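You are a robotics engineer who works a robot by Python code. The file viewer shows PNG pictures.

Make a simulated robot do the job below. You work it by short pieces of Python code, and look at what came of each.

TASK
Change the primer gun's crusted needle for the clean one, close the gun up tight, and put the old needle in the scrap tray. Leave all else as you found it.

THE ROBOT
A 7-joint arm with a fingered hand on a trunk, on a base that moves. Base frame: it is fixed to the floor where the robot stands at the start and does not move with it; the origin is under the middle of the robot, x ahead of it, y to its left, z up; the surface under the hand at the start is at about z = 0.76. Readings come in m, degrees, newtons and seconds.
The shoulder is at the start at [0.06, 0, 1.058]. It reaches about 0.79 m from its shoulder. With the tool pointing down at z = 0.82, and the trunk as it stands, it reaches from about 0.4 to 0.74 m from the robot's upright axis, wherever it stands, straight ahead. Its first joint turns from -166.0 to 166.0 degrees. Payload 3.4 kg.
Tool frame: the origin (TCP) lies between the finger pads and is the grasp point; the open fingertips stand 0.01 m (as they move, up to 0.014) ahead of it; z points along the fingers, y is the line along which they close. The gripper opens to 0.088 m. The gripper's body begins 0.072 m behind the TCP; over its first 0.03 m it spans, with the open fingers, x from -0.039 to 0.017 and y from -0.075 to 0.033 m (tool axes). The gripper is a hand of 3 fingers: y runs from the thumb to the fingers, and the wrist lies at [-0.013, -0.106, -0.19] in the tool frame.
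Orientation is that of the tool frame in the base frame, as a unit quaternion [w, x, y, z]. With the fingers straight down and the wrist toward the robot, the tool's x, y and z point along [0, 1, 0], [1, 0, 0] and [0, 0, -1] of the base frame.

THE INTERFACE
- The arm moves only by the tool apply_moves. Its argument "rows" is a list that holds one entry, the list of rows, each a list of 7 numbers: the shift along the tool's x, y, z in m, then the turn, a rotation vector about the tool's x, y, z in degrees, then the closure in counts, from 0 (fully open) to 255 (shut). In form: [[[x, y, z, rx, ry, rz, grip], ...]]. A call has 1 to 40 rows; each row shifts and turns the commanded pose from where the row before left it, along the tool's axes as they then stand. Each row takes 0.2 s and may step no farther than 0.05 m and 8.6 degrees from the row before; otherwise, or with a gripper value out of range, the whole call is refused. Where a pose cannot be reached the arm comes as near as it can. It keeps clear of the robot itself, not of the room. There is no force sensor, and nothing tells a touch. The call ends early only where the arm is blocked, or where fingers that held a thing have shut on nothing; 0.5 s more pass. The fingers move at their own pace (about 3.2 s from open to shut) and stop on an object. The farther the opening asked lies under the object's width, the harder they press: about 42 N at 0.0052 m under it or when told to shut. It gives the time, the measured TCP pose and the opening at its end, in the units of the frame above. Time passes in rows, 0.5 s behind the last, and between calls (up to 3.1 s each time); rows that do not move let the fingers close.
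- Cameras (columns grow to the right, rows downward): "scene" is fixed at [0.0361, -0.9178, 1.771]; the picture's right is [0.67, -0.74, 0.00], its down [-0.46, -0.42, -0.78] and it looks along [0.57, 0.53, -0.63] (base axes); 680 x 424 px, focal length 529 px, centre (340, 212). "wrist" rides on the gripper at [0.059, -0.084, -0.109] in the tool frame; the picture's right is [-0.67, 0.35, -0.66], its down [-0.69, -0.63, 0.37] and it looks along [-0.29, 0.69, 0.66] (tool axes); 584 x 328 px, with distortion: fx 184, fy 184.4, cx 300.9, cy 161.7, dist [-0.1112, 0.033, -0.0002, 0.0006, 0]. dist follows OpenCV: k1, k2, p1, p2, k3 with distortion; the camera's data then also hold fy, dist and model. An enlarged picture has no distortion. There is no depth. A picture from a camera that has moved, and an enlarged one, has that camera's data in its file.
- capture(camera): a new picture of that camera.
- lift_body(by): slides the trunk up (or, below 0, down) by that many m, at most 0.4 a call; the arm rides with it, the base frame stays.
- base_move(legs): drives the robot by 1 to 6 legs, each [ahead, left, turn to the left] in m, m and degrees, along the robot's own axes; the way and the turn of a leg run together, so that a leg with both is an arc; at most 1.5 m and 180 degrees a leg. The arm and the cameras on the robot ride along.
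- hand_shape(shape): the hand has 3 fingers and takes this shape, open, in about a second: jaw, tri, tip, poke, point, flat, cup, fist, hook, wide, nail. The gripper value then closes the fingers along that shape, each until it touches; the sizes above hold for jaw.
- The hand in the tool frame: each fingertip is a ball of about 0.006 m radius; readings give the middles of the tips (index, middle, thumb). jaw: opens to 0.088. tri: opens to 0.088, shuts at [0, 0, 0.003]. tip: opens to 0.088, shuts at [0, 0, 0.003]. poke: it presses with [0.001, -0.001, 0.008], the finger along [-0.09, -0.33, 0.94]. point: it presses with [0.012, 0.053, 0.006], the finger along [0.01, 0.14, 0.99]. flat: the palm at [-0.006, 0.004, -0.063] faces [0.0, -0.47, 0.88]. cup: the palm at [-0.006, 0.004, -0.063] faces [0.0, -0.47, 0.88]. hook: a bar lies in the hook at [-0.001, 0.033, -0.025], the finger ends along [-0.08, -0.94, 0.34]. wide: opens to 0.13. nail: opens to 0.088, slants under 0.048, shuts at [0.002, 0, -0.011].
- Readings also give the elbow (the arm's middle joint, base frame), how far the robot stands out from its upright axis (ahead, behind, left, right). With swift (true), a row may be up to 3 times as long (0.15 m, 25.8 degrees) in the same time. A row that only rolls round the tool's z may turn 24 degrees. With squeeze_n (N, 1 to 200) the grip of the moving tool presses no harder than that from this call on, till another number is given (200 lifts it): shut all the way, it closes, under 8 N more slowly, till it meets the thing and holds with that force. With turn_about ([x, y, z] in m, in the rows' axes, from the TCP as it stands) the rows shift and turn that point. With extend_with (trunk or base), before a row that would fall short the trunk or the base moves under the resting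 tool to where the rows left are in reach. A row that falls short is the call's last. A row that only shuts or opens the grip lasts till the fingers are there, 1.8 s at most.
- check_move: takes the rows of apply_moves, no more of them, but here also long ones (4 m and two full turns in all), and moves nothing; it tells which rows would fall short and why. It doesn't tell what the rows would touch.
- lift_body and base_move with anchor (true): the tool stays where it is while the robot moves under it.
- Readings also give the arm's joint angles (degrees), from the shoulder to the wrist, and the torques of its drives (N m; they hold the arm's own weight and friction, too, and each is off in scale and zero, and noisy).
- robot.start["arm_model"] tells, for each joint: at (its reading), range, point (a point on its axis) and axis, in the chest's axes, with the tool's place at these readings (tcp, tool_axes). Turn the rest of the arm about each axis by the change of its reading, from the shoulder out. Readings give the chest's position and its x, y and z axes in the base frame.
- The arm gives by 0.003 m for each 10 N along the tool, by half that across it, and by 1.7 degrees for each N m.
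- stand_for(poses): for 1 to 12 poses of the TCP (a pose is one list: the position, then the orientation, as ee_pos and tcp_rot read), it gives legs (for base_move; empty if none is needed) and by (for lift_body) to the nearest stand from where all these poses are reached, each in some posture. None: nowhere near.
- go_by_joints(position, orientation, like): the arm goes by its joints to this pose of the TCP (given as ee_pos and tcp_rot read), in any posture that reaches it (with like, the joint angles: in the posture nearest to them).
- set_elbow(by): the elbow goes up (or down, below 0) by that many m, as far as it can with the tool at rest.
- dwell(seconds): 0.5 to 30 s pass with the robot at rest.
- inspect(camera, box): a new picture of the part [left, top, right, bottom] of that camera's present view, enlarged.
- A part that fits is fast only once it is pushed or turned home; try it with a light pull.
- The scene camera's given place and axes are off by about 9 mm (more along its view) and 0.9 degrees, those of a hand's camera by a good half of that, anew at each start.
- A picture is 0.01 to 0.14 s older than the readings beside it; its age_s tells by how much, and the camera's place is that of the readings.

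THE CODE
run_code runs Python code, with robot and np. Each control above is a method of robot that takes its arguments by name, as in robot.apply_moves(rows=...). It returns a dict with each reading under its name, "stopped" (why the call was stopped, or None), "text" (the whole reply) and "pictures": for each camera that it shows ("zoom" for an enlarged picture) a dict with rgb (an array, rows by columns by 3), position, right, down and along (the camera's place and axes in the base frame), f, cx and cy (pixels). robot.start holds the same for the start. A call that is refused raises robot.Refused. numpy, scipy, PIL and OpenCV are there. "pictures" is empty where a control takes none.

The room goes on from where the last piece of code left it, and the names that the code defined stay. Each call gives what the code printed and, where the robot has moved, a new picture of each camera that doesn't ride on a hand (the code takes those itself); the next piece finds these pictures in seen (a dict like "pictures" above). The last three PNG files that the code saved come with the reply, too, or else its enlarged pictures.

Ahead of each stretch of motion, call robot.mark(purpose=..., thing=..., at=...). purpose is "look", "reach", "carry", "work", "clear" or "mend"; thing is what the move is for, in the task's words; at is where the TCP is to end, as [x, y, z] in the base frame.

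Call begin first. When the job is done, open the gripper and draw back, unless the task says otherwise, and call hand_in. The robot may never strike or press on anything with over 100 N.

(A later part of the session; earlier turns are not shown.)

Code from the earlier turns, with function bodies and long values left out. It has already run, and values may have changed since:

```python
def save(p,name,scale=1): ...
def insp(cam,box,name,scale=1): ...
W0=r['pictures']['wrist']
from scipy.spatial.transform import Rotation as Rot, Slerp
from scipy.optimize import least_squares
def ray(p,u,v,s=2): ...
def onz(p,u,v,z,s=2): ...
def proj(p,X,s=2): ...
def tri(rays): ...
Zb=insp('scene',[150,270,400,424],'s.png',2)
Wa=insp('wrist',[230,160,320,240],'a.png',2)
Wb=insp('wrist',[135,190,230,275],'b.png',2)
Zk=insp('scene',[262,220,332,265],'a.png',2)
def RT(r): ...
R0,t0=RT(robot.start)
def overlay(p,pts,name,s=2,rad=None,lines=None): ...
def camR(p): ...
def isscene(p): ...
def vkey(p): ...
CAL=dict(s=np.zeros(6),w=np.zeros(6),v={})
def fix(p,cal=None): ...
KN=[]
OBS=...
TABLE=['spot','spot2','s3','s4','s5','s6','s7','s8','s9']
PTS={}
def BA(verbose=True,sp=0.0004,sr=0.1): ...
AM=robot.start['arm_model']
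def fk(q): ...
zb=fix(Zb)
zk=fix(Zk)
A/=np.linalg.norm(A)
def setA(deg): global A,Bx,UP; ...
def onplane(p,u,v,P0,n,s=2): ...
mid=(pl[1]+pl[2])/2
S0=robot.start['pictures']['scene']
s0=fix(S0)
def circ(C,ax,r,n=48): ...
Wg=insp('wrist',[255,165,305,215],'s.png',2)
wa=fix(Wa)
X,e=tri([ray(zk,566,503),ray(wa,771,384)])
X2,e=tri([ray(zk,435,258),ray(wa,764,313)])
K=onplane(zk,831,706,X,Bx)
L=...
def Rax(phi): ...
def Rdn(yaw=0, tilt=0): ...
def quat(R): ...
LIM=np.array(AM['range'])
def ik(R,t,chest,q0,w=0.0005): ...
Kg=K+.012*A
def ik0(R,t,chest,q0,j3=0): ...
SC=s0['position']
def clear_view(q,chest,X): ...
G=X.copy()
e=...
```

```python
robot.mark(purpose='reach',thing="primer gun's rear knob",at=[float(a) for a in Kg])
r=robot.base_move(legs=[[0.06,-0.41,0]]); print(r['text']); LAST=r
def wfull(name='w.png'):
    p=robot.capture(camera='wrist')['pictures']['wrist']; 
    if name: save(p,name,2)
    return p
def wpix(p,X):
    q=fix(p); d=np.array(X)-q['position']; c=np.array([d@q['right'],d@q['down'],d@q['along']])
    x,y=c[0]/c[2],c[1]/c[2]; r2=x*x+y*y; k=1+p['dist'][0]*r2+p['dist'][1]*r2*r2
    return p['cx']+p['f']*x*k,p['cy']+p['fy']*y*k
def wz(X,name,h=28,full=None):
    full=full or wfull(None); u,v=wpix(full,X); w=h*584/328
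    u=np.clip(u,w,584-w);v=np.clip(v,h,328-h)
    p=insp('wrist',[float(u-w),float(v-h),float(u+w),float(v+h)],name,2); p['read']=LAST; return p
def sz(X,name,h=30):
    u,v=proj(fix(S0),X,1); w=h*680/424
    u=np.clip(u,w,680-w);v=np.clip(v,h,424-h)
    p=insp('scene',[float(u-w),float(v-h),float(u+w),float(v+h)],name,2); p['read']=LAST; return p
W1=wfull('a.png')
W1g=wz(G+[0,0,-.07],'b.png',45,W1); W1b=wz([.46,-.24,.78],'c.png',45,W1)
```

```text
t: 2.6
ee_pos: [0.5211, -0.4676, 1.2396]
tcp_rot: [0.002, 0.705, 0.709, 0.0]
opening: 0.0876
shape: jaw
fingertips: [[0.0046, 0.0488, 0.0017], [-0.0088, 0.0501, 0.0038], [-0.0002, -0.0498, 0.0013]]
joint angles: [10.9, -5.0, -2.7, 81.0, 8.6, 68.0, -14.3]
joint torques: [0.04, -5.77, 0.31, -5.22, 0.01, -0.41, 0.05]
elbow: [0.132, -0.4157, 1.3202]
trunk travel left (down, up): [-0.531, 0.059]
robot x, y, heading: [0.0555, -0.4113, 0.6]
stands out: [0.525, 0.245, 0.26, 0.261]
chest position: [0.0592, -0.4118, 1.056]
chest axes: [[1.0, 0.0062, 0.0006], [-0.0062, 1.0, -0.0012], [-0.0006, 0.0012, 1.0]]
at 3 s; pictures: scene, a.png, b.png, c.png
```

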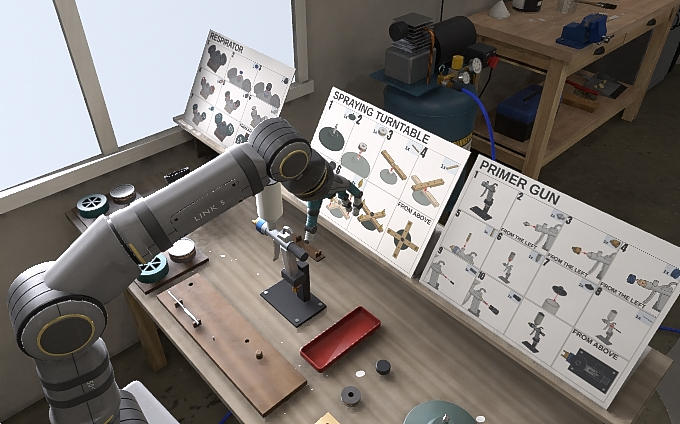

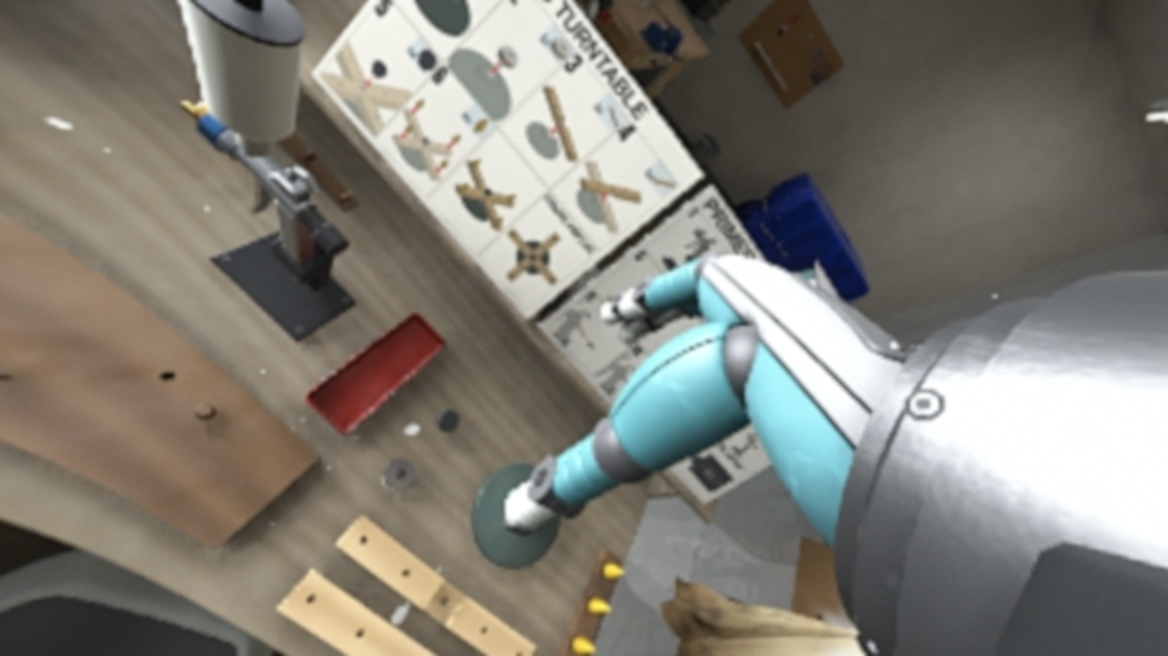

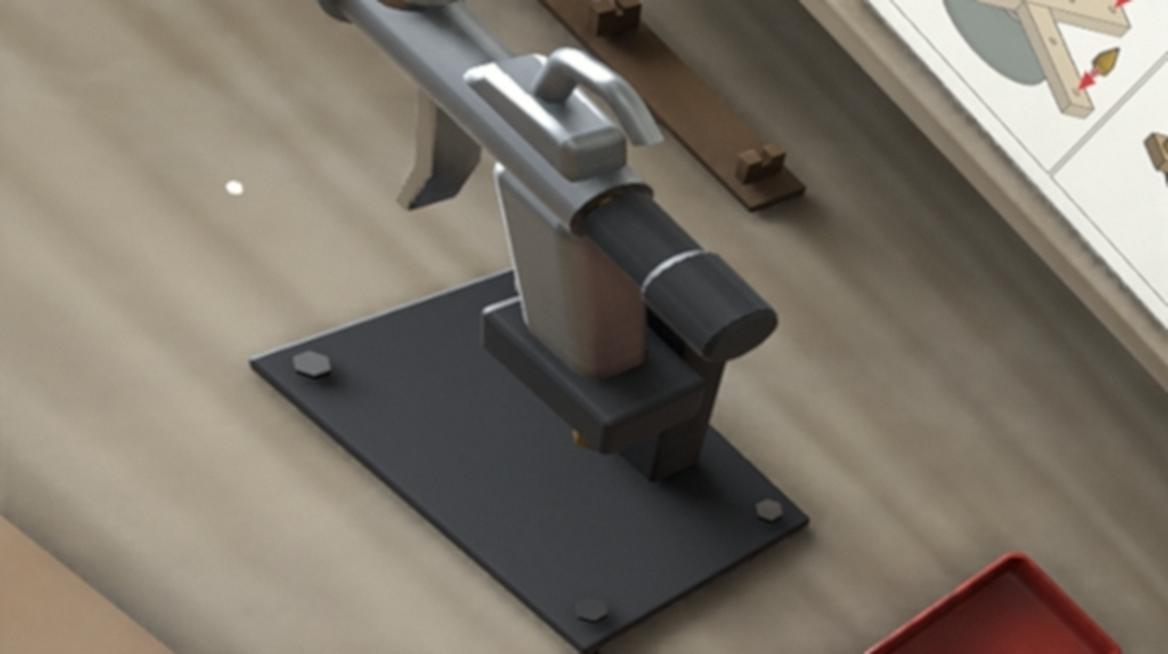

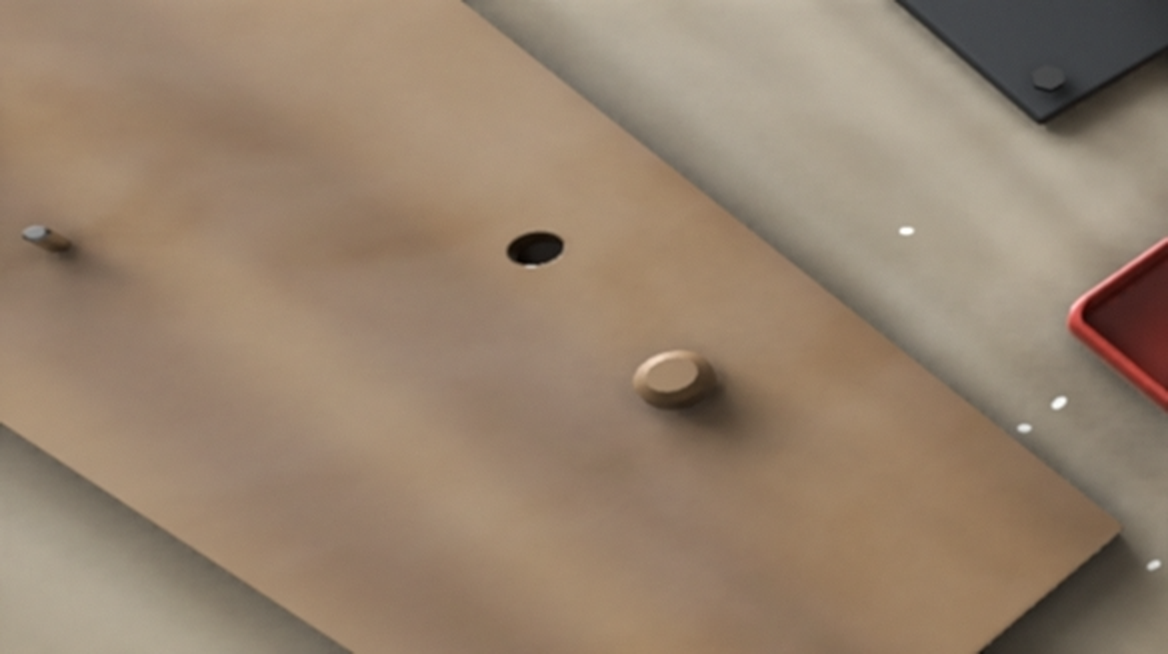

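```python
W1c=wz([.56,-.46,.77],'a.png',45,W1)
R1,t1=RT(LAST); tips1=[t1+R1@np.array(a) for a in LAST['fingertips']]
Z1h=sz(t1,'b.png',35); overlay(fix(Z1h),tips1,'b.png',rad=.006); print([proj(fix(Z1h),t) for t in tips1])
W1d=wz([.64,.0,.77],'c.png',45,W1)
print(R1.T@(W1['position']-t1),R0.T@(W0['position']-t0)); print(R1.T@camR(W1),R0.T@camR(W0)); print(LAST['tcp_rot'],LAST['ee_pos'])
```

```text
[array([896.5697, 251.4328]), array([977.2002, 299.6079]), array([416.8214, 618.0415])]
[ 0.0577 -0.0834 -0.1105] [ 0.0589 -0.0834 -0.1087]
[[-0.6705 -0.6856 -0.2835]
 [ 0.3512 -0.6299  0.6927]
 [-0.6535  0.3649  0.6631]] [[-0.6699 -0.6854 -0.2853]
 [ 0.348  -0.6293  0.6949]
 [-0.6558  0.3663  0.6601]]
[0.002, 0.705, 0.709, 0.0] [0.5211, -0.4676, 1.2396]
at 3 s; pictures: a.png, b.png, c.png
```

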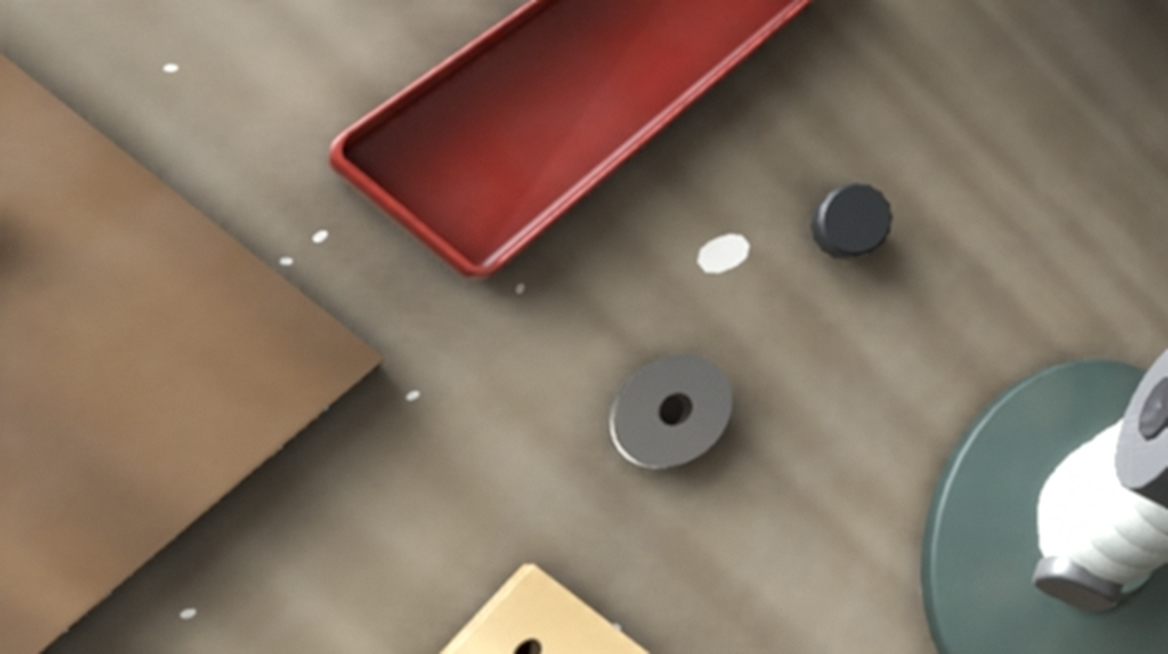

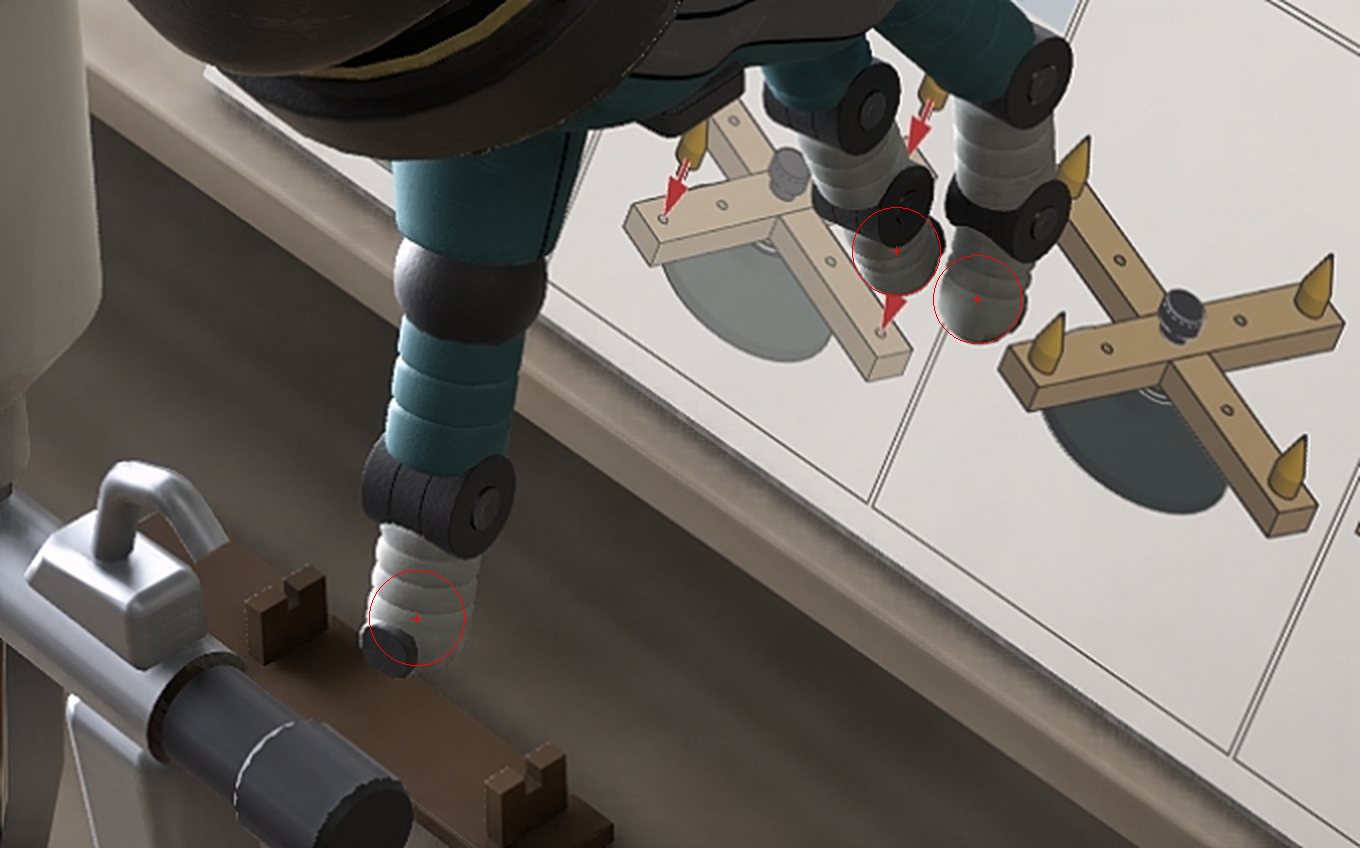

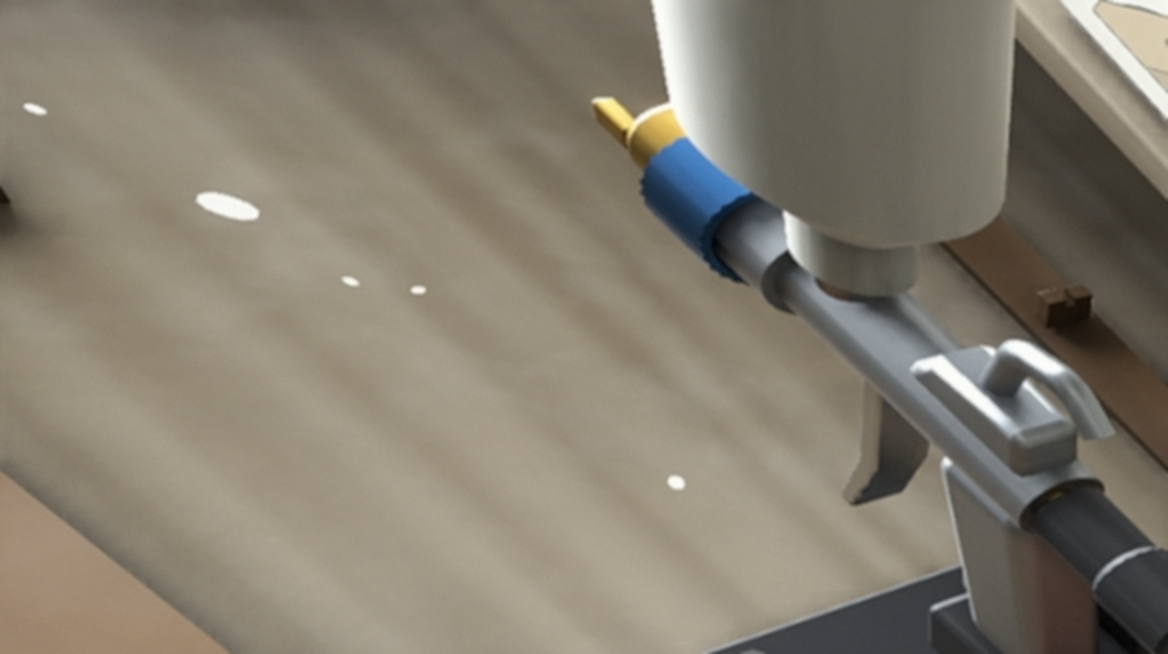

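```python
def add(p,s=1.5,**kw):
    for n,(u,v) in kw.items(): OBS.append((n,p,u,v,s))
add(W1g,spot=(234,187),boltL=(311,362),boltF=(591,608),boltR=(769,509))
add(W1g,2.5,plateL=(250,361),knobend=(748,335))
add(Zk,3,knobend=(831,706))
add(Zb,2,boltR=(927,196),s10=(716,404),s11=(962,586))
add(W1b,pintop=(36,233),hole1=(535,249),pegtop=(672,375),s10=(906,231),s7=(1059,403))
add(W1c,s8=(413,396),s9=(188,613),spot2=(723,253),washer=(675,409),boardBR=(383,361),s11=(520,288))
add(W1d,s4=(35,108),s3=(227,206),s5=(350,281),s6=(418,290))
TABLE+=['s10','s11']
for X_,uv in zip(tips1,[(898,251),(980,299),(418,624)]): KN.append((X_,Z1h,*uv,7))
BA(sp=.001,sr=.15)
print(wfull(None)['position'],W1['position'])
r=robot.lift_body(by=-0.11); print(r['text']); LAST=r
W2=wfull('a.png'); R2,t2=RT(r); print(R2.T@(W2['position']-t2))
W2g=wz(G+[0,-.02,-.06],'b.png',50,W2); W2b=wz([.5,-.33,.78],'c.png',60,W2)
```

```text
cost 9.041626303609121 table 0.7617225350714375 0.0020715327367272205
scene [ 0.0008 -0.0083  0.006 ] [ 0.7122  0.6075 -0.0067]
wrist [ 0.0043 -0.0019 -0.0027] [-0.1829 -0.2545  0.1749] sd [0.0008 0.0008 0.0012] [0.187  0.2042 0.1566]
 view 0 [ 0.      0.0001 -0.0004] [-0.0368 -0.0278 -0.0009]
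 view 1 [-0.0006 -0.0001 -0.0002] [ 0.0135 -0.0406  0.0327]
hole2 [0.5067 0.0158 0.7766] [0.0022 0.0016 0.0023]
hole1 [ 0.4855 -0.2325  0.7769] [0.0019 0.0012 0.0021]
pintop [ 0.4357 -0.1733  0.7883] [0.0018 0.0012 0.0021]
pegtop [ 0.4761 -0.287   0.7924] [0.0018 0.0012 0.0021]
ntip [0.447  0.0286 0.7921] [0.002  0.0016 0.0023]
ntail [ 0.4351 -0.117   0.7917] [0.0019 0.0013 0.0021]
boardTL [0.424  0.0462 0.7771] [0.002  0.0017 0.0024]
boardBR [ 0.5052 -0.4097  0.7766] [0.0019 0.0012 0.0023]
boltL [ 0.6195 -0.1465  0.7749] [0.0022 0.0014 0.0023]
boltF [ 0.6092 -0.2711  0.7749] [0.0022 0.0015 0.0035]
plateL [ 0.6094 -0.1345  0.767 ] [0.0022 0.0014 0.0024]
spot [ 0.6572 -0.0719  0.7617] [0.0024 0.0015 0.0021]
spot2 [ 0.6036 -0.478   0.7617] [0.0021 0.0014 0.0021]
washer [ 0.5429 -0.5028  0.7759] [0.0019 0.0014 0.0023]
horn [ 0.6471 -0.0916  0.9624] [0.0021 0.0018 0.0022]
trig [ 0.6451 -0.1583  0.8725] [0.0023 0.0019 0.0026]
s3 [0.6384 0.0561 0.7617] [0.0025 0.0018 0.0021]
s4 [0.6266 0.0963 0.7617] [0.0025 0.0019 0.0021]
s5 [0.6433 0.024  0.7617] [0.0025 0.0017 0.0021]
s6 [0.655  0.0164 0.7617] [0.0025 0.0017 0.0021]
s7 [ 0.5278 -0.3622  0.7618] [0.0019 0.0012 0.0021]
s8 [ 0.5028 -0.4262  0.7617] [0.0019 0.0012 0.0021]
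s9 [ 0.4242 -0.4238  0.7617] [0.0019 0.0012 0.0021]
boltR [ 0.6856 -0.2771  0.7727] [0.0026 0.0018 0.0037]
knobend [ 0.6432 -0.2744  0.96  ] [0.0021 0.002  0.0027]
s10 [ 0.5449 -0.2849  0.7617] [0.002  0.0012 0.0021]
s11 [ 0.5497 -0.4266  0.7617] [0.002  0.0013 0.0021]
[]
[ 0.4371 -0.4101  1.3497] [ 0.4371 -0.4101  1.3497]
t: 4.6
ee_pos: [0.5216, -0.4703, 1.129]
tcp_rot: [0.002, 0.705, 0.709, 0.0]
opening: 0.0876
shape: jaw
fingertips: [[0.0046, 0.0488, 0.0017], [-0.0088, 0.0501, 0.0038], [-0.0002, -0.0498, 0.0013]]
joint angles: [11.4, -5.0, -2.3, 80.9, 8.6, 68.0, -14.4]
joint torques: [0.05, -5.98, 0.12, -5.07, 0.16, -0.41, -0.04]
elbow: [0.1302, -0.4151, 1.2083]
trunk travel left (down, up): [-0.421, 0.169]
robot x, y, heading: [0.0554, -0.4112, 0.6]
stands out: [0.525, 0.245, 0.26, 0.261]
chest position: [0.0589, -0.4107, 0.9473]
chest axes: [[1.0, 0.0061, 0.0005], [-0.0061, 1.0, -0.0004], [-0.0005, 0.0004, 1.0]]
[ 0.0586 -0.0838 -0.1091]
at 5 s; pictures: scene, a.png, b.png, c.png
```

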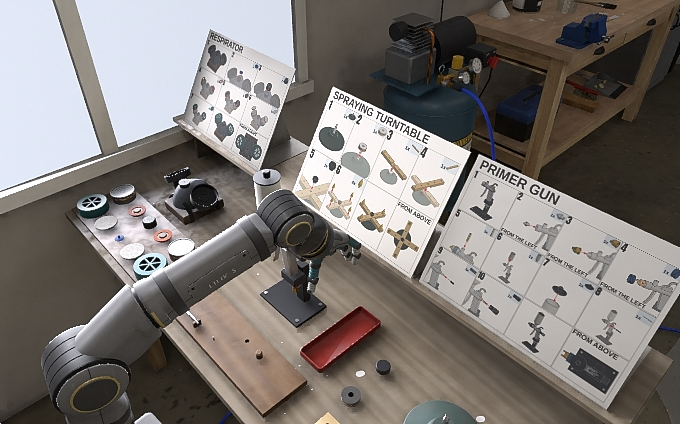

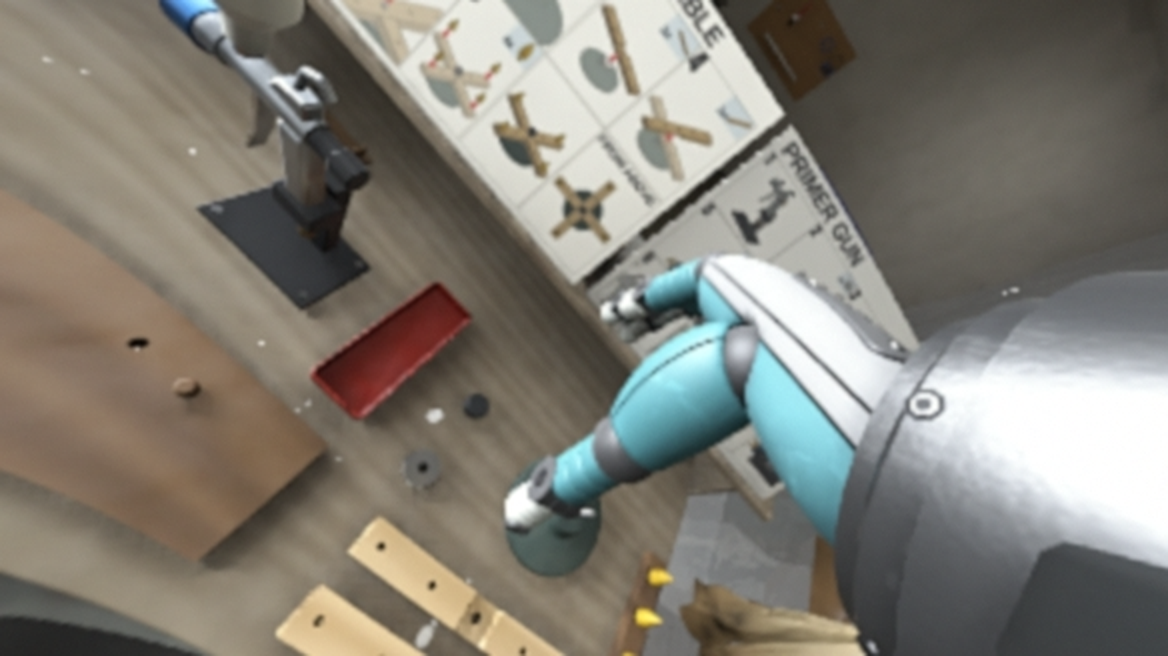

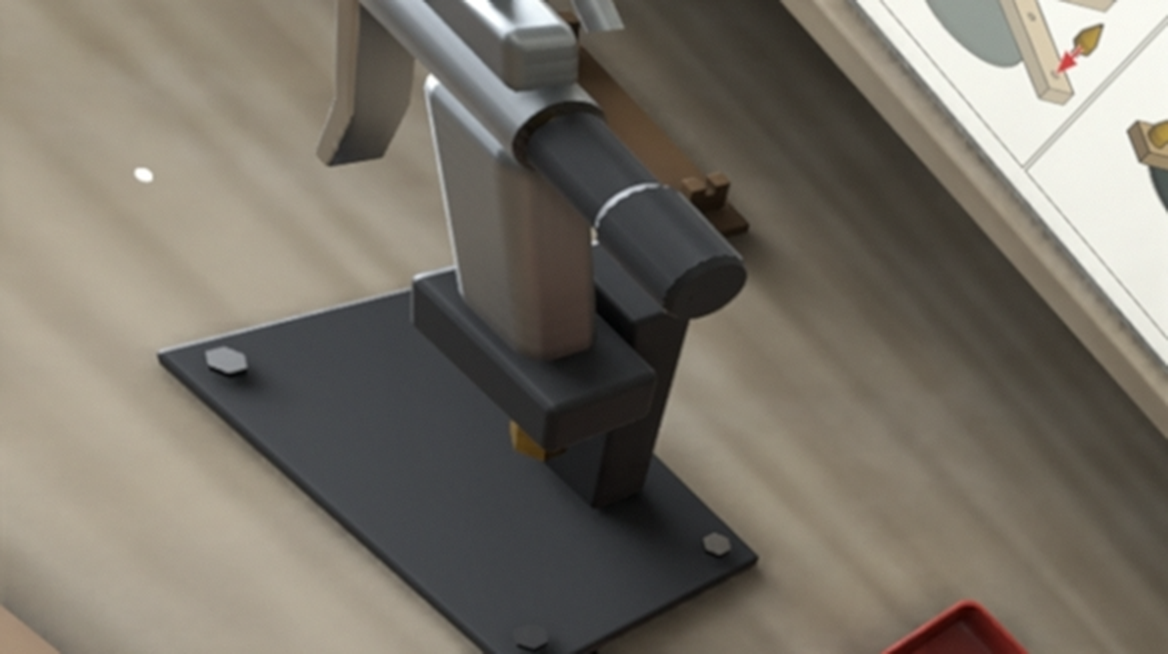

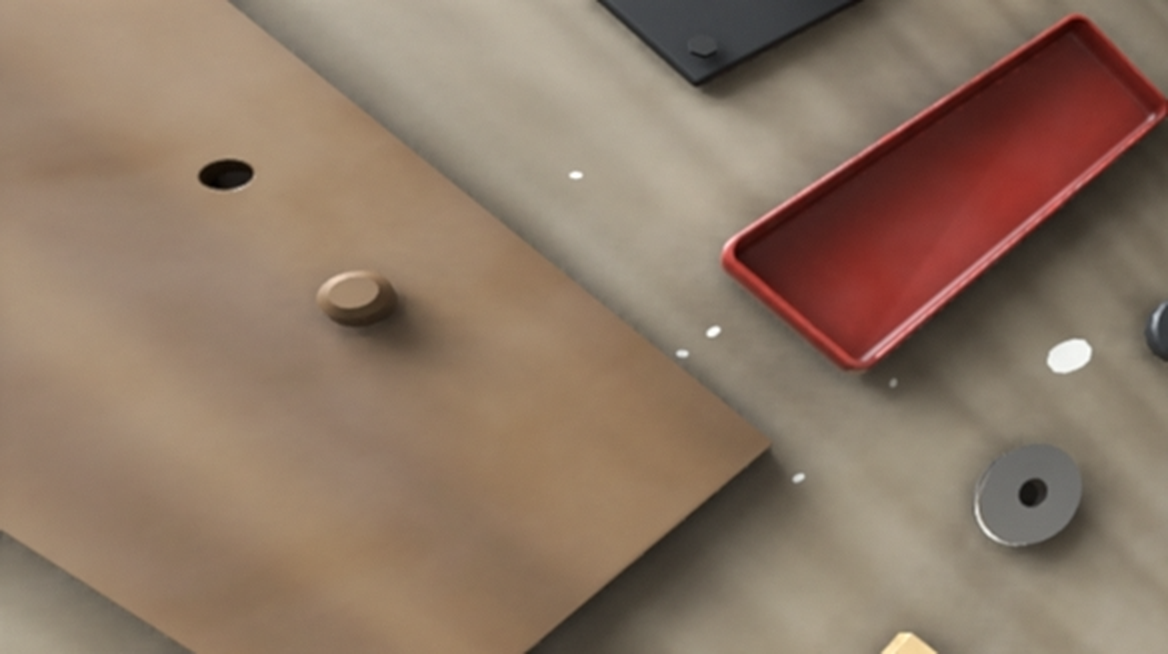

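```python
add(W2g,spot=(143,175),boltL=(226,358),boltF=(531,635),boltR=(717,543)); add(W2g,2.5,plateL=(158,354),knobend=(710,291))
add(W2b,hole1=(226,174),pegtop=(354,292),s10=(576,175),s7=(713,331),s8=(798,478),spot2=(1069,356),washer=(1033,492),s11=(893,383),boardBR=(771,444))
BA(False,sp=.001,sr=.15); print(PTS['knobend'],PTS['pegtop'],PTS['pintop'],CAL['v'])
K=PTS['knobend'].copy()
CMD=[*RT(LAST)]; GRIP=0
def g_of(o): return float(np.clip(255*(1-o/.088),0,255))
def seg(Ra,ta,Rb,tb,v=.03,w=7.5,ease=True,n=None):
    rv=Rot.from_matrix(Ra.T@Rb).as_rotvec(); 
    m=max(np.linalg.norm(tb-ta)/v,np.degrees(np.linalg.norm(rv))/w)
    if ease and m>2:
        n=n or int(np.ceil(m))+1; wts=np.ones(n); wts[0]=wts[-1]=.5
    else:
        n=n or max(1,int(np.ceil(m))); wts=np.ones(n)
    s=np.cumsum(wts)/wts.sum()
    return [(Ra@Rot.from_rotvec(rv*a).as_matrix(),ta+(tb-ta)*a) for a in s]
def spline(keys,v=.03,w=7.5,start=None):
    # smooth path through key poses
    from scipy.interpolate import PchipInterpolator
    keys=[tuple(start or CMD)]+keys
    d=[0]+[max(np.linalg.norm(b[1]-a[1])/v,np.degrees(Rot.from_matrix(a[0].T@b[0]).magnitude())/w,1e-3) for a,b in zip(keys,keys[1:])]
    s=np.cumsum(d); P=PchipInterpolator(s,np.array([k[1] for k in keys])); S=Slerp(s,Rot.from_matrix([k[0] for k in keys]))
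    n=int(np.ceil(s[-1]))+1; wts=np.ones(n); wts[0]=wts[-1]=.5; u=np.minimum(np.cumsum(wts)/wts.sum()*s[-1],s[-1])
    return [(S(a).as_matrix(),P(a)) for a in u]
def torows(poses,grips,start=None):
    R,t=start or CMD; rows=[]
    if np.isscalar(grips): grips=[grips]*len(poses)
    for (R2,t2),g in zip(poses,grips):
        rows.append([float(a) for a in (*(R.T@(t2-t)),*Rot.from_matrix(R.T@R2).as_rotvec(degrees=True),g)]); R,t=R2,t2
    return rows
def chk(poses,g=0):
    r=robot.check_move(rows=[torows(poses,g)]); print(r['text']); return r
LOG=[]
def go(poses,g=None,quiet=False,**kw):
    global LAST,GRIP
    g=GRIP if g is None else g
    r=robot.apply_moves(rows=[torows(poses,g)],**kw); LAST=r
    GRIP=g if np.isscalar(g) else g[-1]
    CMD[0],CMD[1]=poses[-1]
    R,t=RT(r); LOG.append((CMD[0].copy(),CMD[1].copy(),r))
    if not quiet:
        print('t',r['t'],'stopped',r['stopped'],'pos',t,'err mm',np.round((t-CMD[1])*1e3,1),'deg',np.round(Rot.from_matrix(R@CMD[0].T).as_rotvec(degrees=True),2),'open',r['opening'])
        print('  q',r['joint angles'],'tq',r['joint torques'],'tips',r['fingertips'],'chest z',r['chest position'][2])
    if r['stopped']: print(r['text'])
    return r
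pre=K-.025*A
path=seg(*CMD,Rax(115),pre)
print(len(path))
chk(path+[(Rax(115),K+.01*A)]+[(Rax(p),K+.01*A) for p in np.linspace(115,-65,10)[1:]]+[(Rax(-65),K-.05*A)])
ch=np.array(LAST['chest position'])
for ph in (-30,-50,-65):
    q,e=ik0(Rax(ph),K+.01*A,ch,np.array([0,30,0,90,40,60,0.])); R,t,J,P=fk(q); print(ph,q.round(),P[5]+ch,J[5],P[3]+ch)
Zw=insp('scene',[230,175,370,300],'a.png',2)
R,t,J,P=fk(LAST['joint angles']); P=P+ch
overlay(fix(Zw),[P[5]],'a.png',lines=[circ(P[5]+J[5]*s,J[5],.04) for s in(-.04,.04)]+[circ(P[5]-J[5]*.05,J[5],.03),circ(P[5]+J[6]*.09,J[6],.04)])
```

```text
[ 0.6432 -0.2747  0.9601] [ 0.4764 -0.2867  0.7917] [ 0.4359 -0.1728  0.7876] {(np.float64(0.3775), np.float64(-0.0013), np.float64(1.3481)): array([-0.    ,  0.0001, -0.0002, -0.0006, -0.0004,  0.0001]), (np.float64(0.4371), np.float64(-0.4101), np.float64(1.3497)): array([-0.0009,  0.0001,  0.0003, -0.0001,  0.    ,  0.0004]), (np.float64(0.4372), np.float64(-0.4119), np.float64(1.2377)): array([ 0.0003, -0.0004, -0.0008,  0.0007, -0.0008,  0.0001])}
20
every row is in reach
fingertips at the last pose, as now bent (base frame): [[0.655, -0.323, 1.006], [0.669, -0.323, 1.001], [0.618, -0.321, 0.915]]
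-30 [  5.  43.   0.  98. 127.  84. -83.] [ 0.5434 -0.4469  0.8962] [ 0.57   -0.6457  0.5082] [ 0.321  -0.4282  1.1151]
-50 [  5.  51.   0.  88. 127.  96. -97.] [ 0.5703 -0.4491  0.8709] [ 0.5579 -0.6446  0.5227] [ 0.3429 -0.43    1.0844]
-65 [   5.   57.    0.   79.  125.  103. -107.] [ 0.5953 -0.4512  0.8588] [ 0.5409 -0.6215  0.5668] [ 0.3563 -0.4311  1.0592]
at 5 s; pictures: scene, a.png
```

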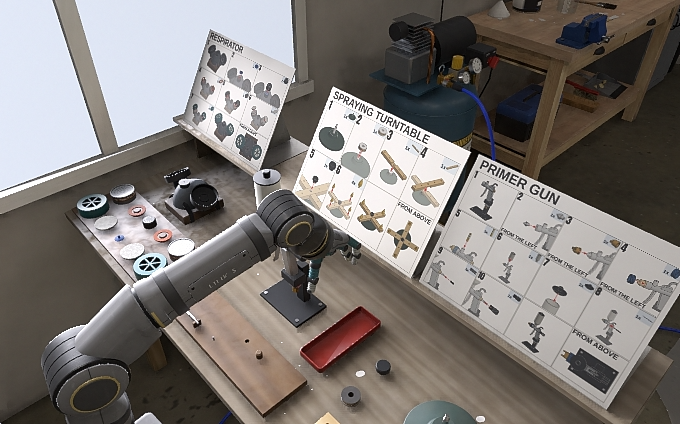

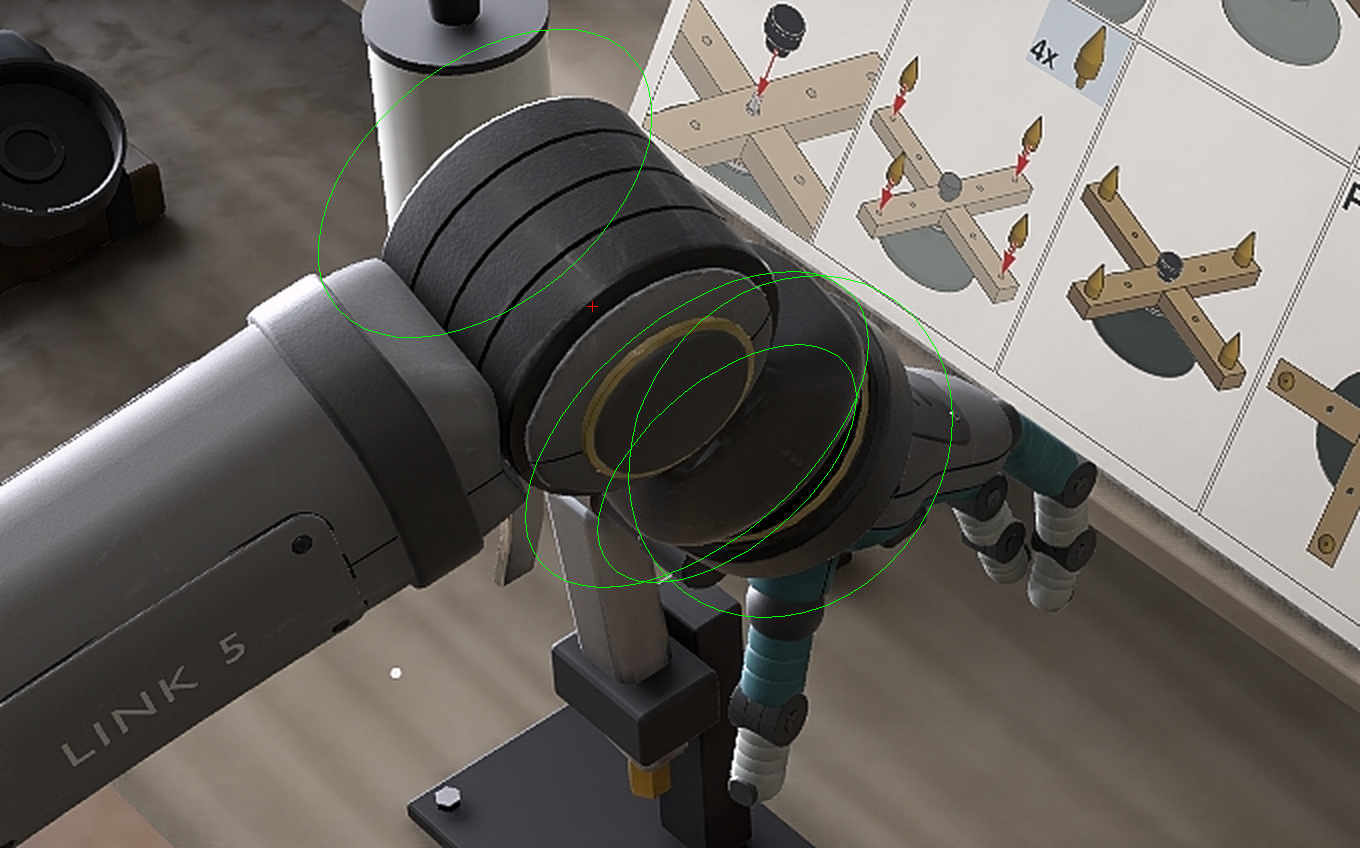

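```python
robot.mark(purpose='reach',thing="primer gun's rear knob",at=[float(a) for a in K+.01*A])
r=go(path,g_of(.042))
W3=wfull('a.png'); R3,t3=RT(r); print(R3.T@(W3['position']-t3))
W3g=wz(K+.02*A,'b.png',40,W3); Z3=sz(K,'c.png',35)
```

```text
t 9.2 stopped None pos [ 0.6406 -0.2983  0.9596] err mm [-0.5  1.3 -0.5] deg [-0.07  0.18  0.23] open 0.0415
  q [18.9, 56.8, 25.9, 43.0, 33.5, 98.3, 107.2] tq [-0.51, -13.38, 1.77, -4.77, 0.41, 0.27, -0.02] tips [[0.0049, 0.0269, 0.0037], [-0.0096, 0.026, 0.004], [0.0001, -0.0278, 0.0032]] chest z 0.9475
[ 0.0581 -0.0837 -0.1111]
at 9 s; pictures: scene, a.png, b.png, c.png
```

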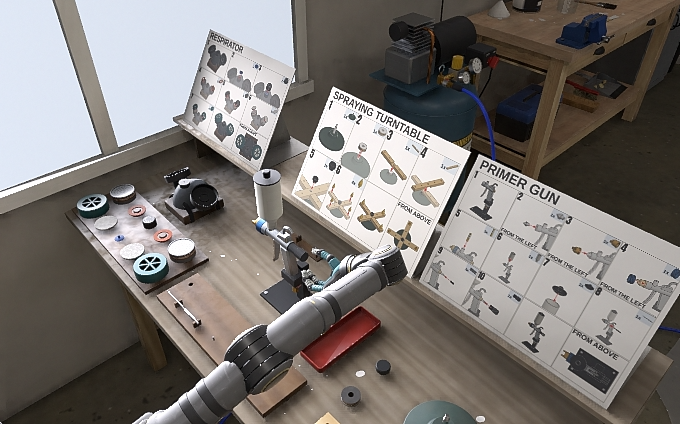

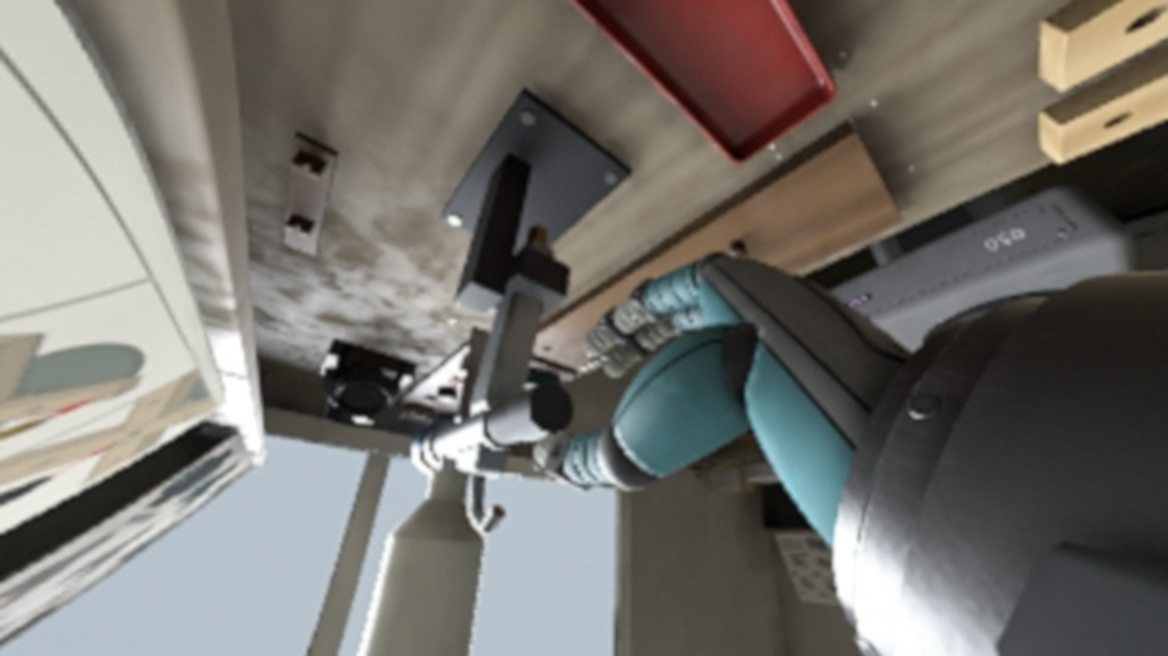

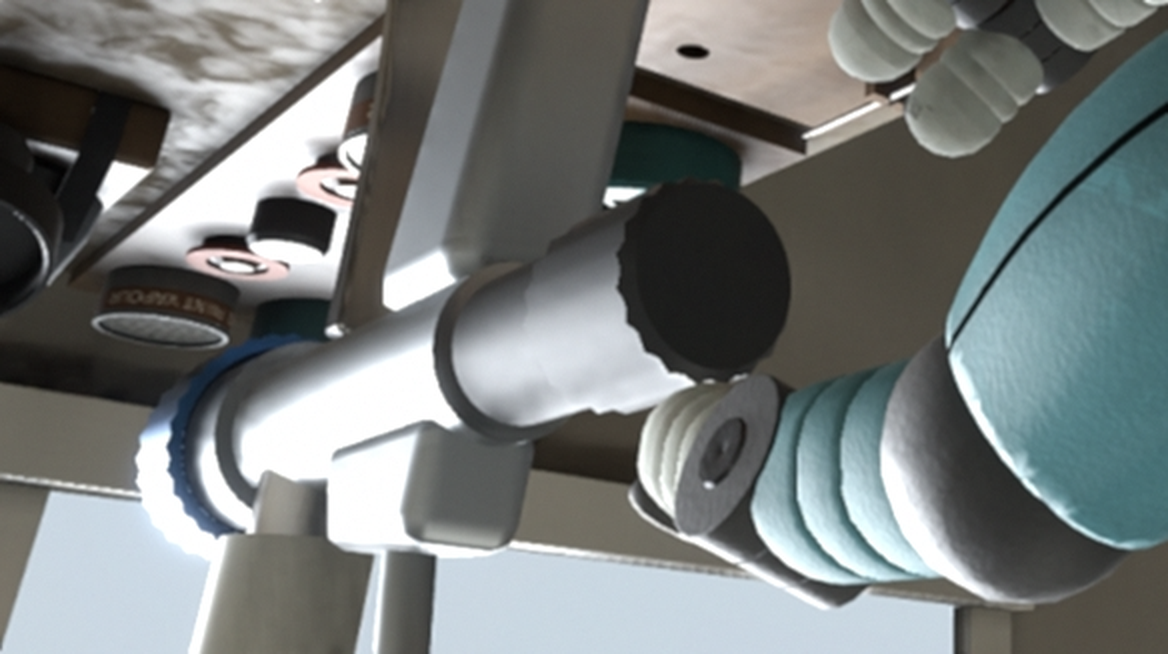

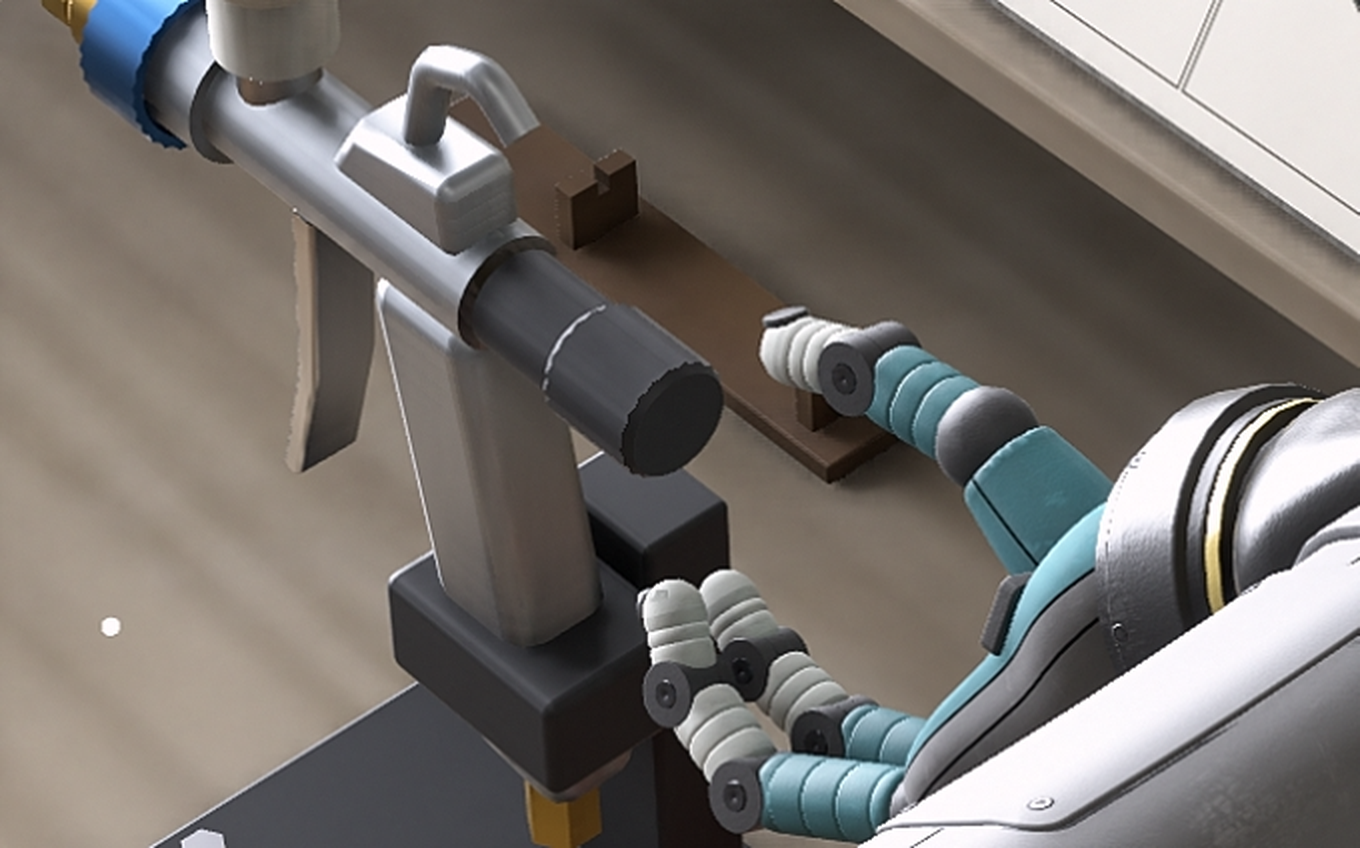

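```python
MR=R0.T@camR(W0); Mt=R0.T@(W0['position']-t0)
def toolof(p):
    R=camR(p)@MR.T; return R,p['position']-R@Mt
def now():
    p=wfull(None); R,t=toolof(p)
    print('settled',t,'err mm',np.round((t-CMD[1])*1e3,2),'deg',np.round(Rot.from_matrix(R@CMD[0].T).as_rotvec(degrees=True),2)); return R,t
R3,t3=now()
W3a=wz([.65,-.22,.77],'a.png',50,W3); W3b=wz([.52,-.37,.77],'b.png',60,W3)
print({n:proj(fix(W3a),PTS[n]).round() for n in ['boltL','boltF','boltR','spot']})
print({n:proj(fix(W3b),PTS[n]).round() for n in ['s7','s8','s9','s10','s11','pegtop','boardBR','hole1']})
tips3=[t3+R3@np.array(a) for a in LAST['fingertips']]
print([proj(fix(Z3),t) for t in tips3],[proj(fix(W3g),t) for t in tips3],proj(fix(W3g),K))
W3p=wz(PTS['pintop'],'c.png',27,W3); print({n:proj(fix(W3p),PTS[n]).round() for n in ['hole2','pintop','ntip','knobend']})
```

```text
settled [ 0.64   -0.3006  0.9602] err mm [-1.16 -1.04  0.07] deg [-0.11  0.22  0.15]
{'boltL': array([582., 548.]), 'boltF': array([835., 309.]), 'boltR': array([571., 104.]), 'spot': array([403., 584.])}
{'s7': array([511., 324.]), 's8': array([800., 192.]), 's9': array([899., 366.]), 's10': array([273., 465.]), 's11': array([718.,  59.]), 'pegtop': array([418., 613.]), 'boardBR': array([744., 271.]), 'hole1': array([283., 644.])}
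[array([730.286 , 609.1634]), array([675.5222, 614.5229]), array([802.3192, 357.0324])] [array([874.5742,  36.1795]), array([950.665 , 120.6447]), array([702.7416, 461.6035])] [691.1385 276.9215]
{'hole2': array([-204.,  504.]), 'pintop': array([573., 328.]), 'ntip': array([-30., 640.]), 'knobend': array([-191.,  852.])}
at 9 s; pictures: a.png, b.png, c.png
```

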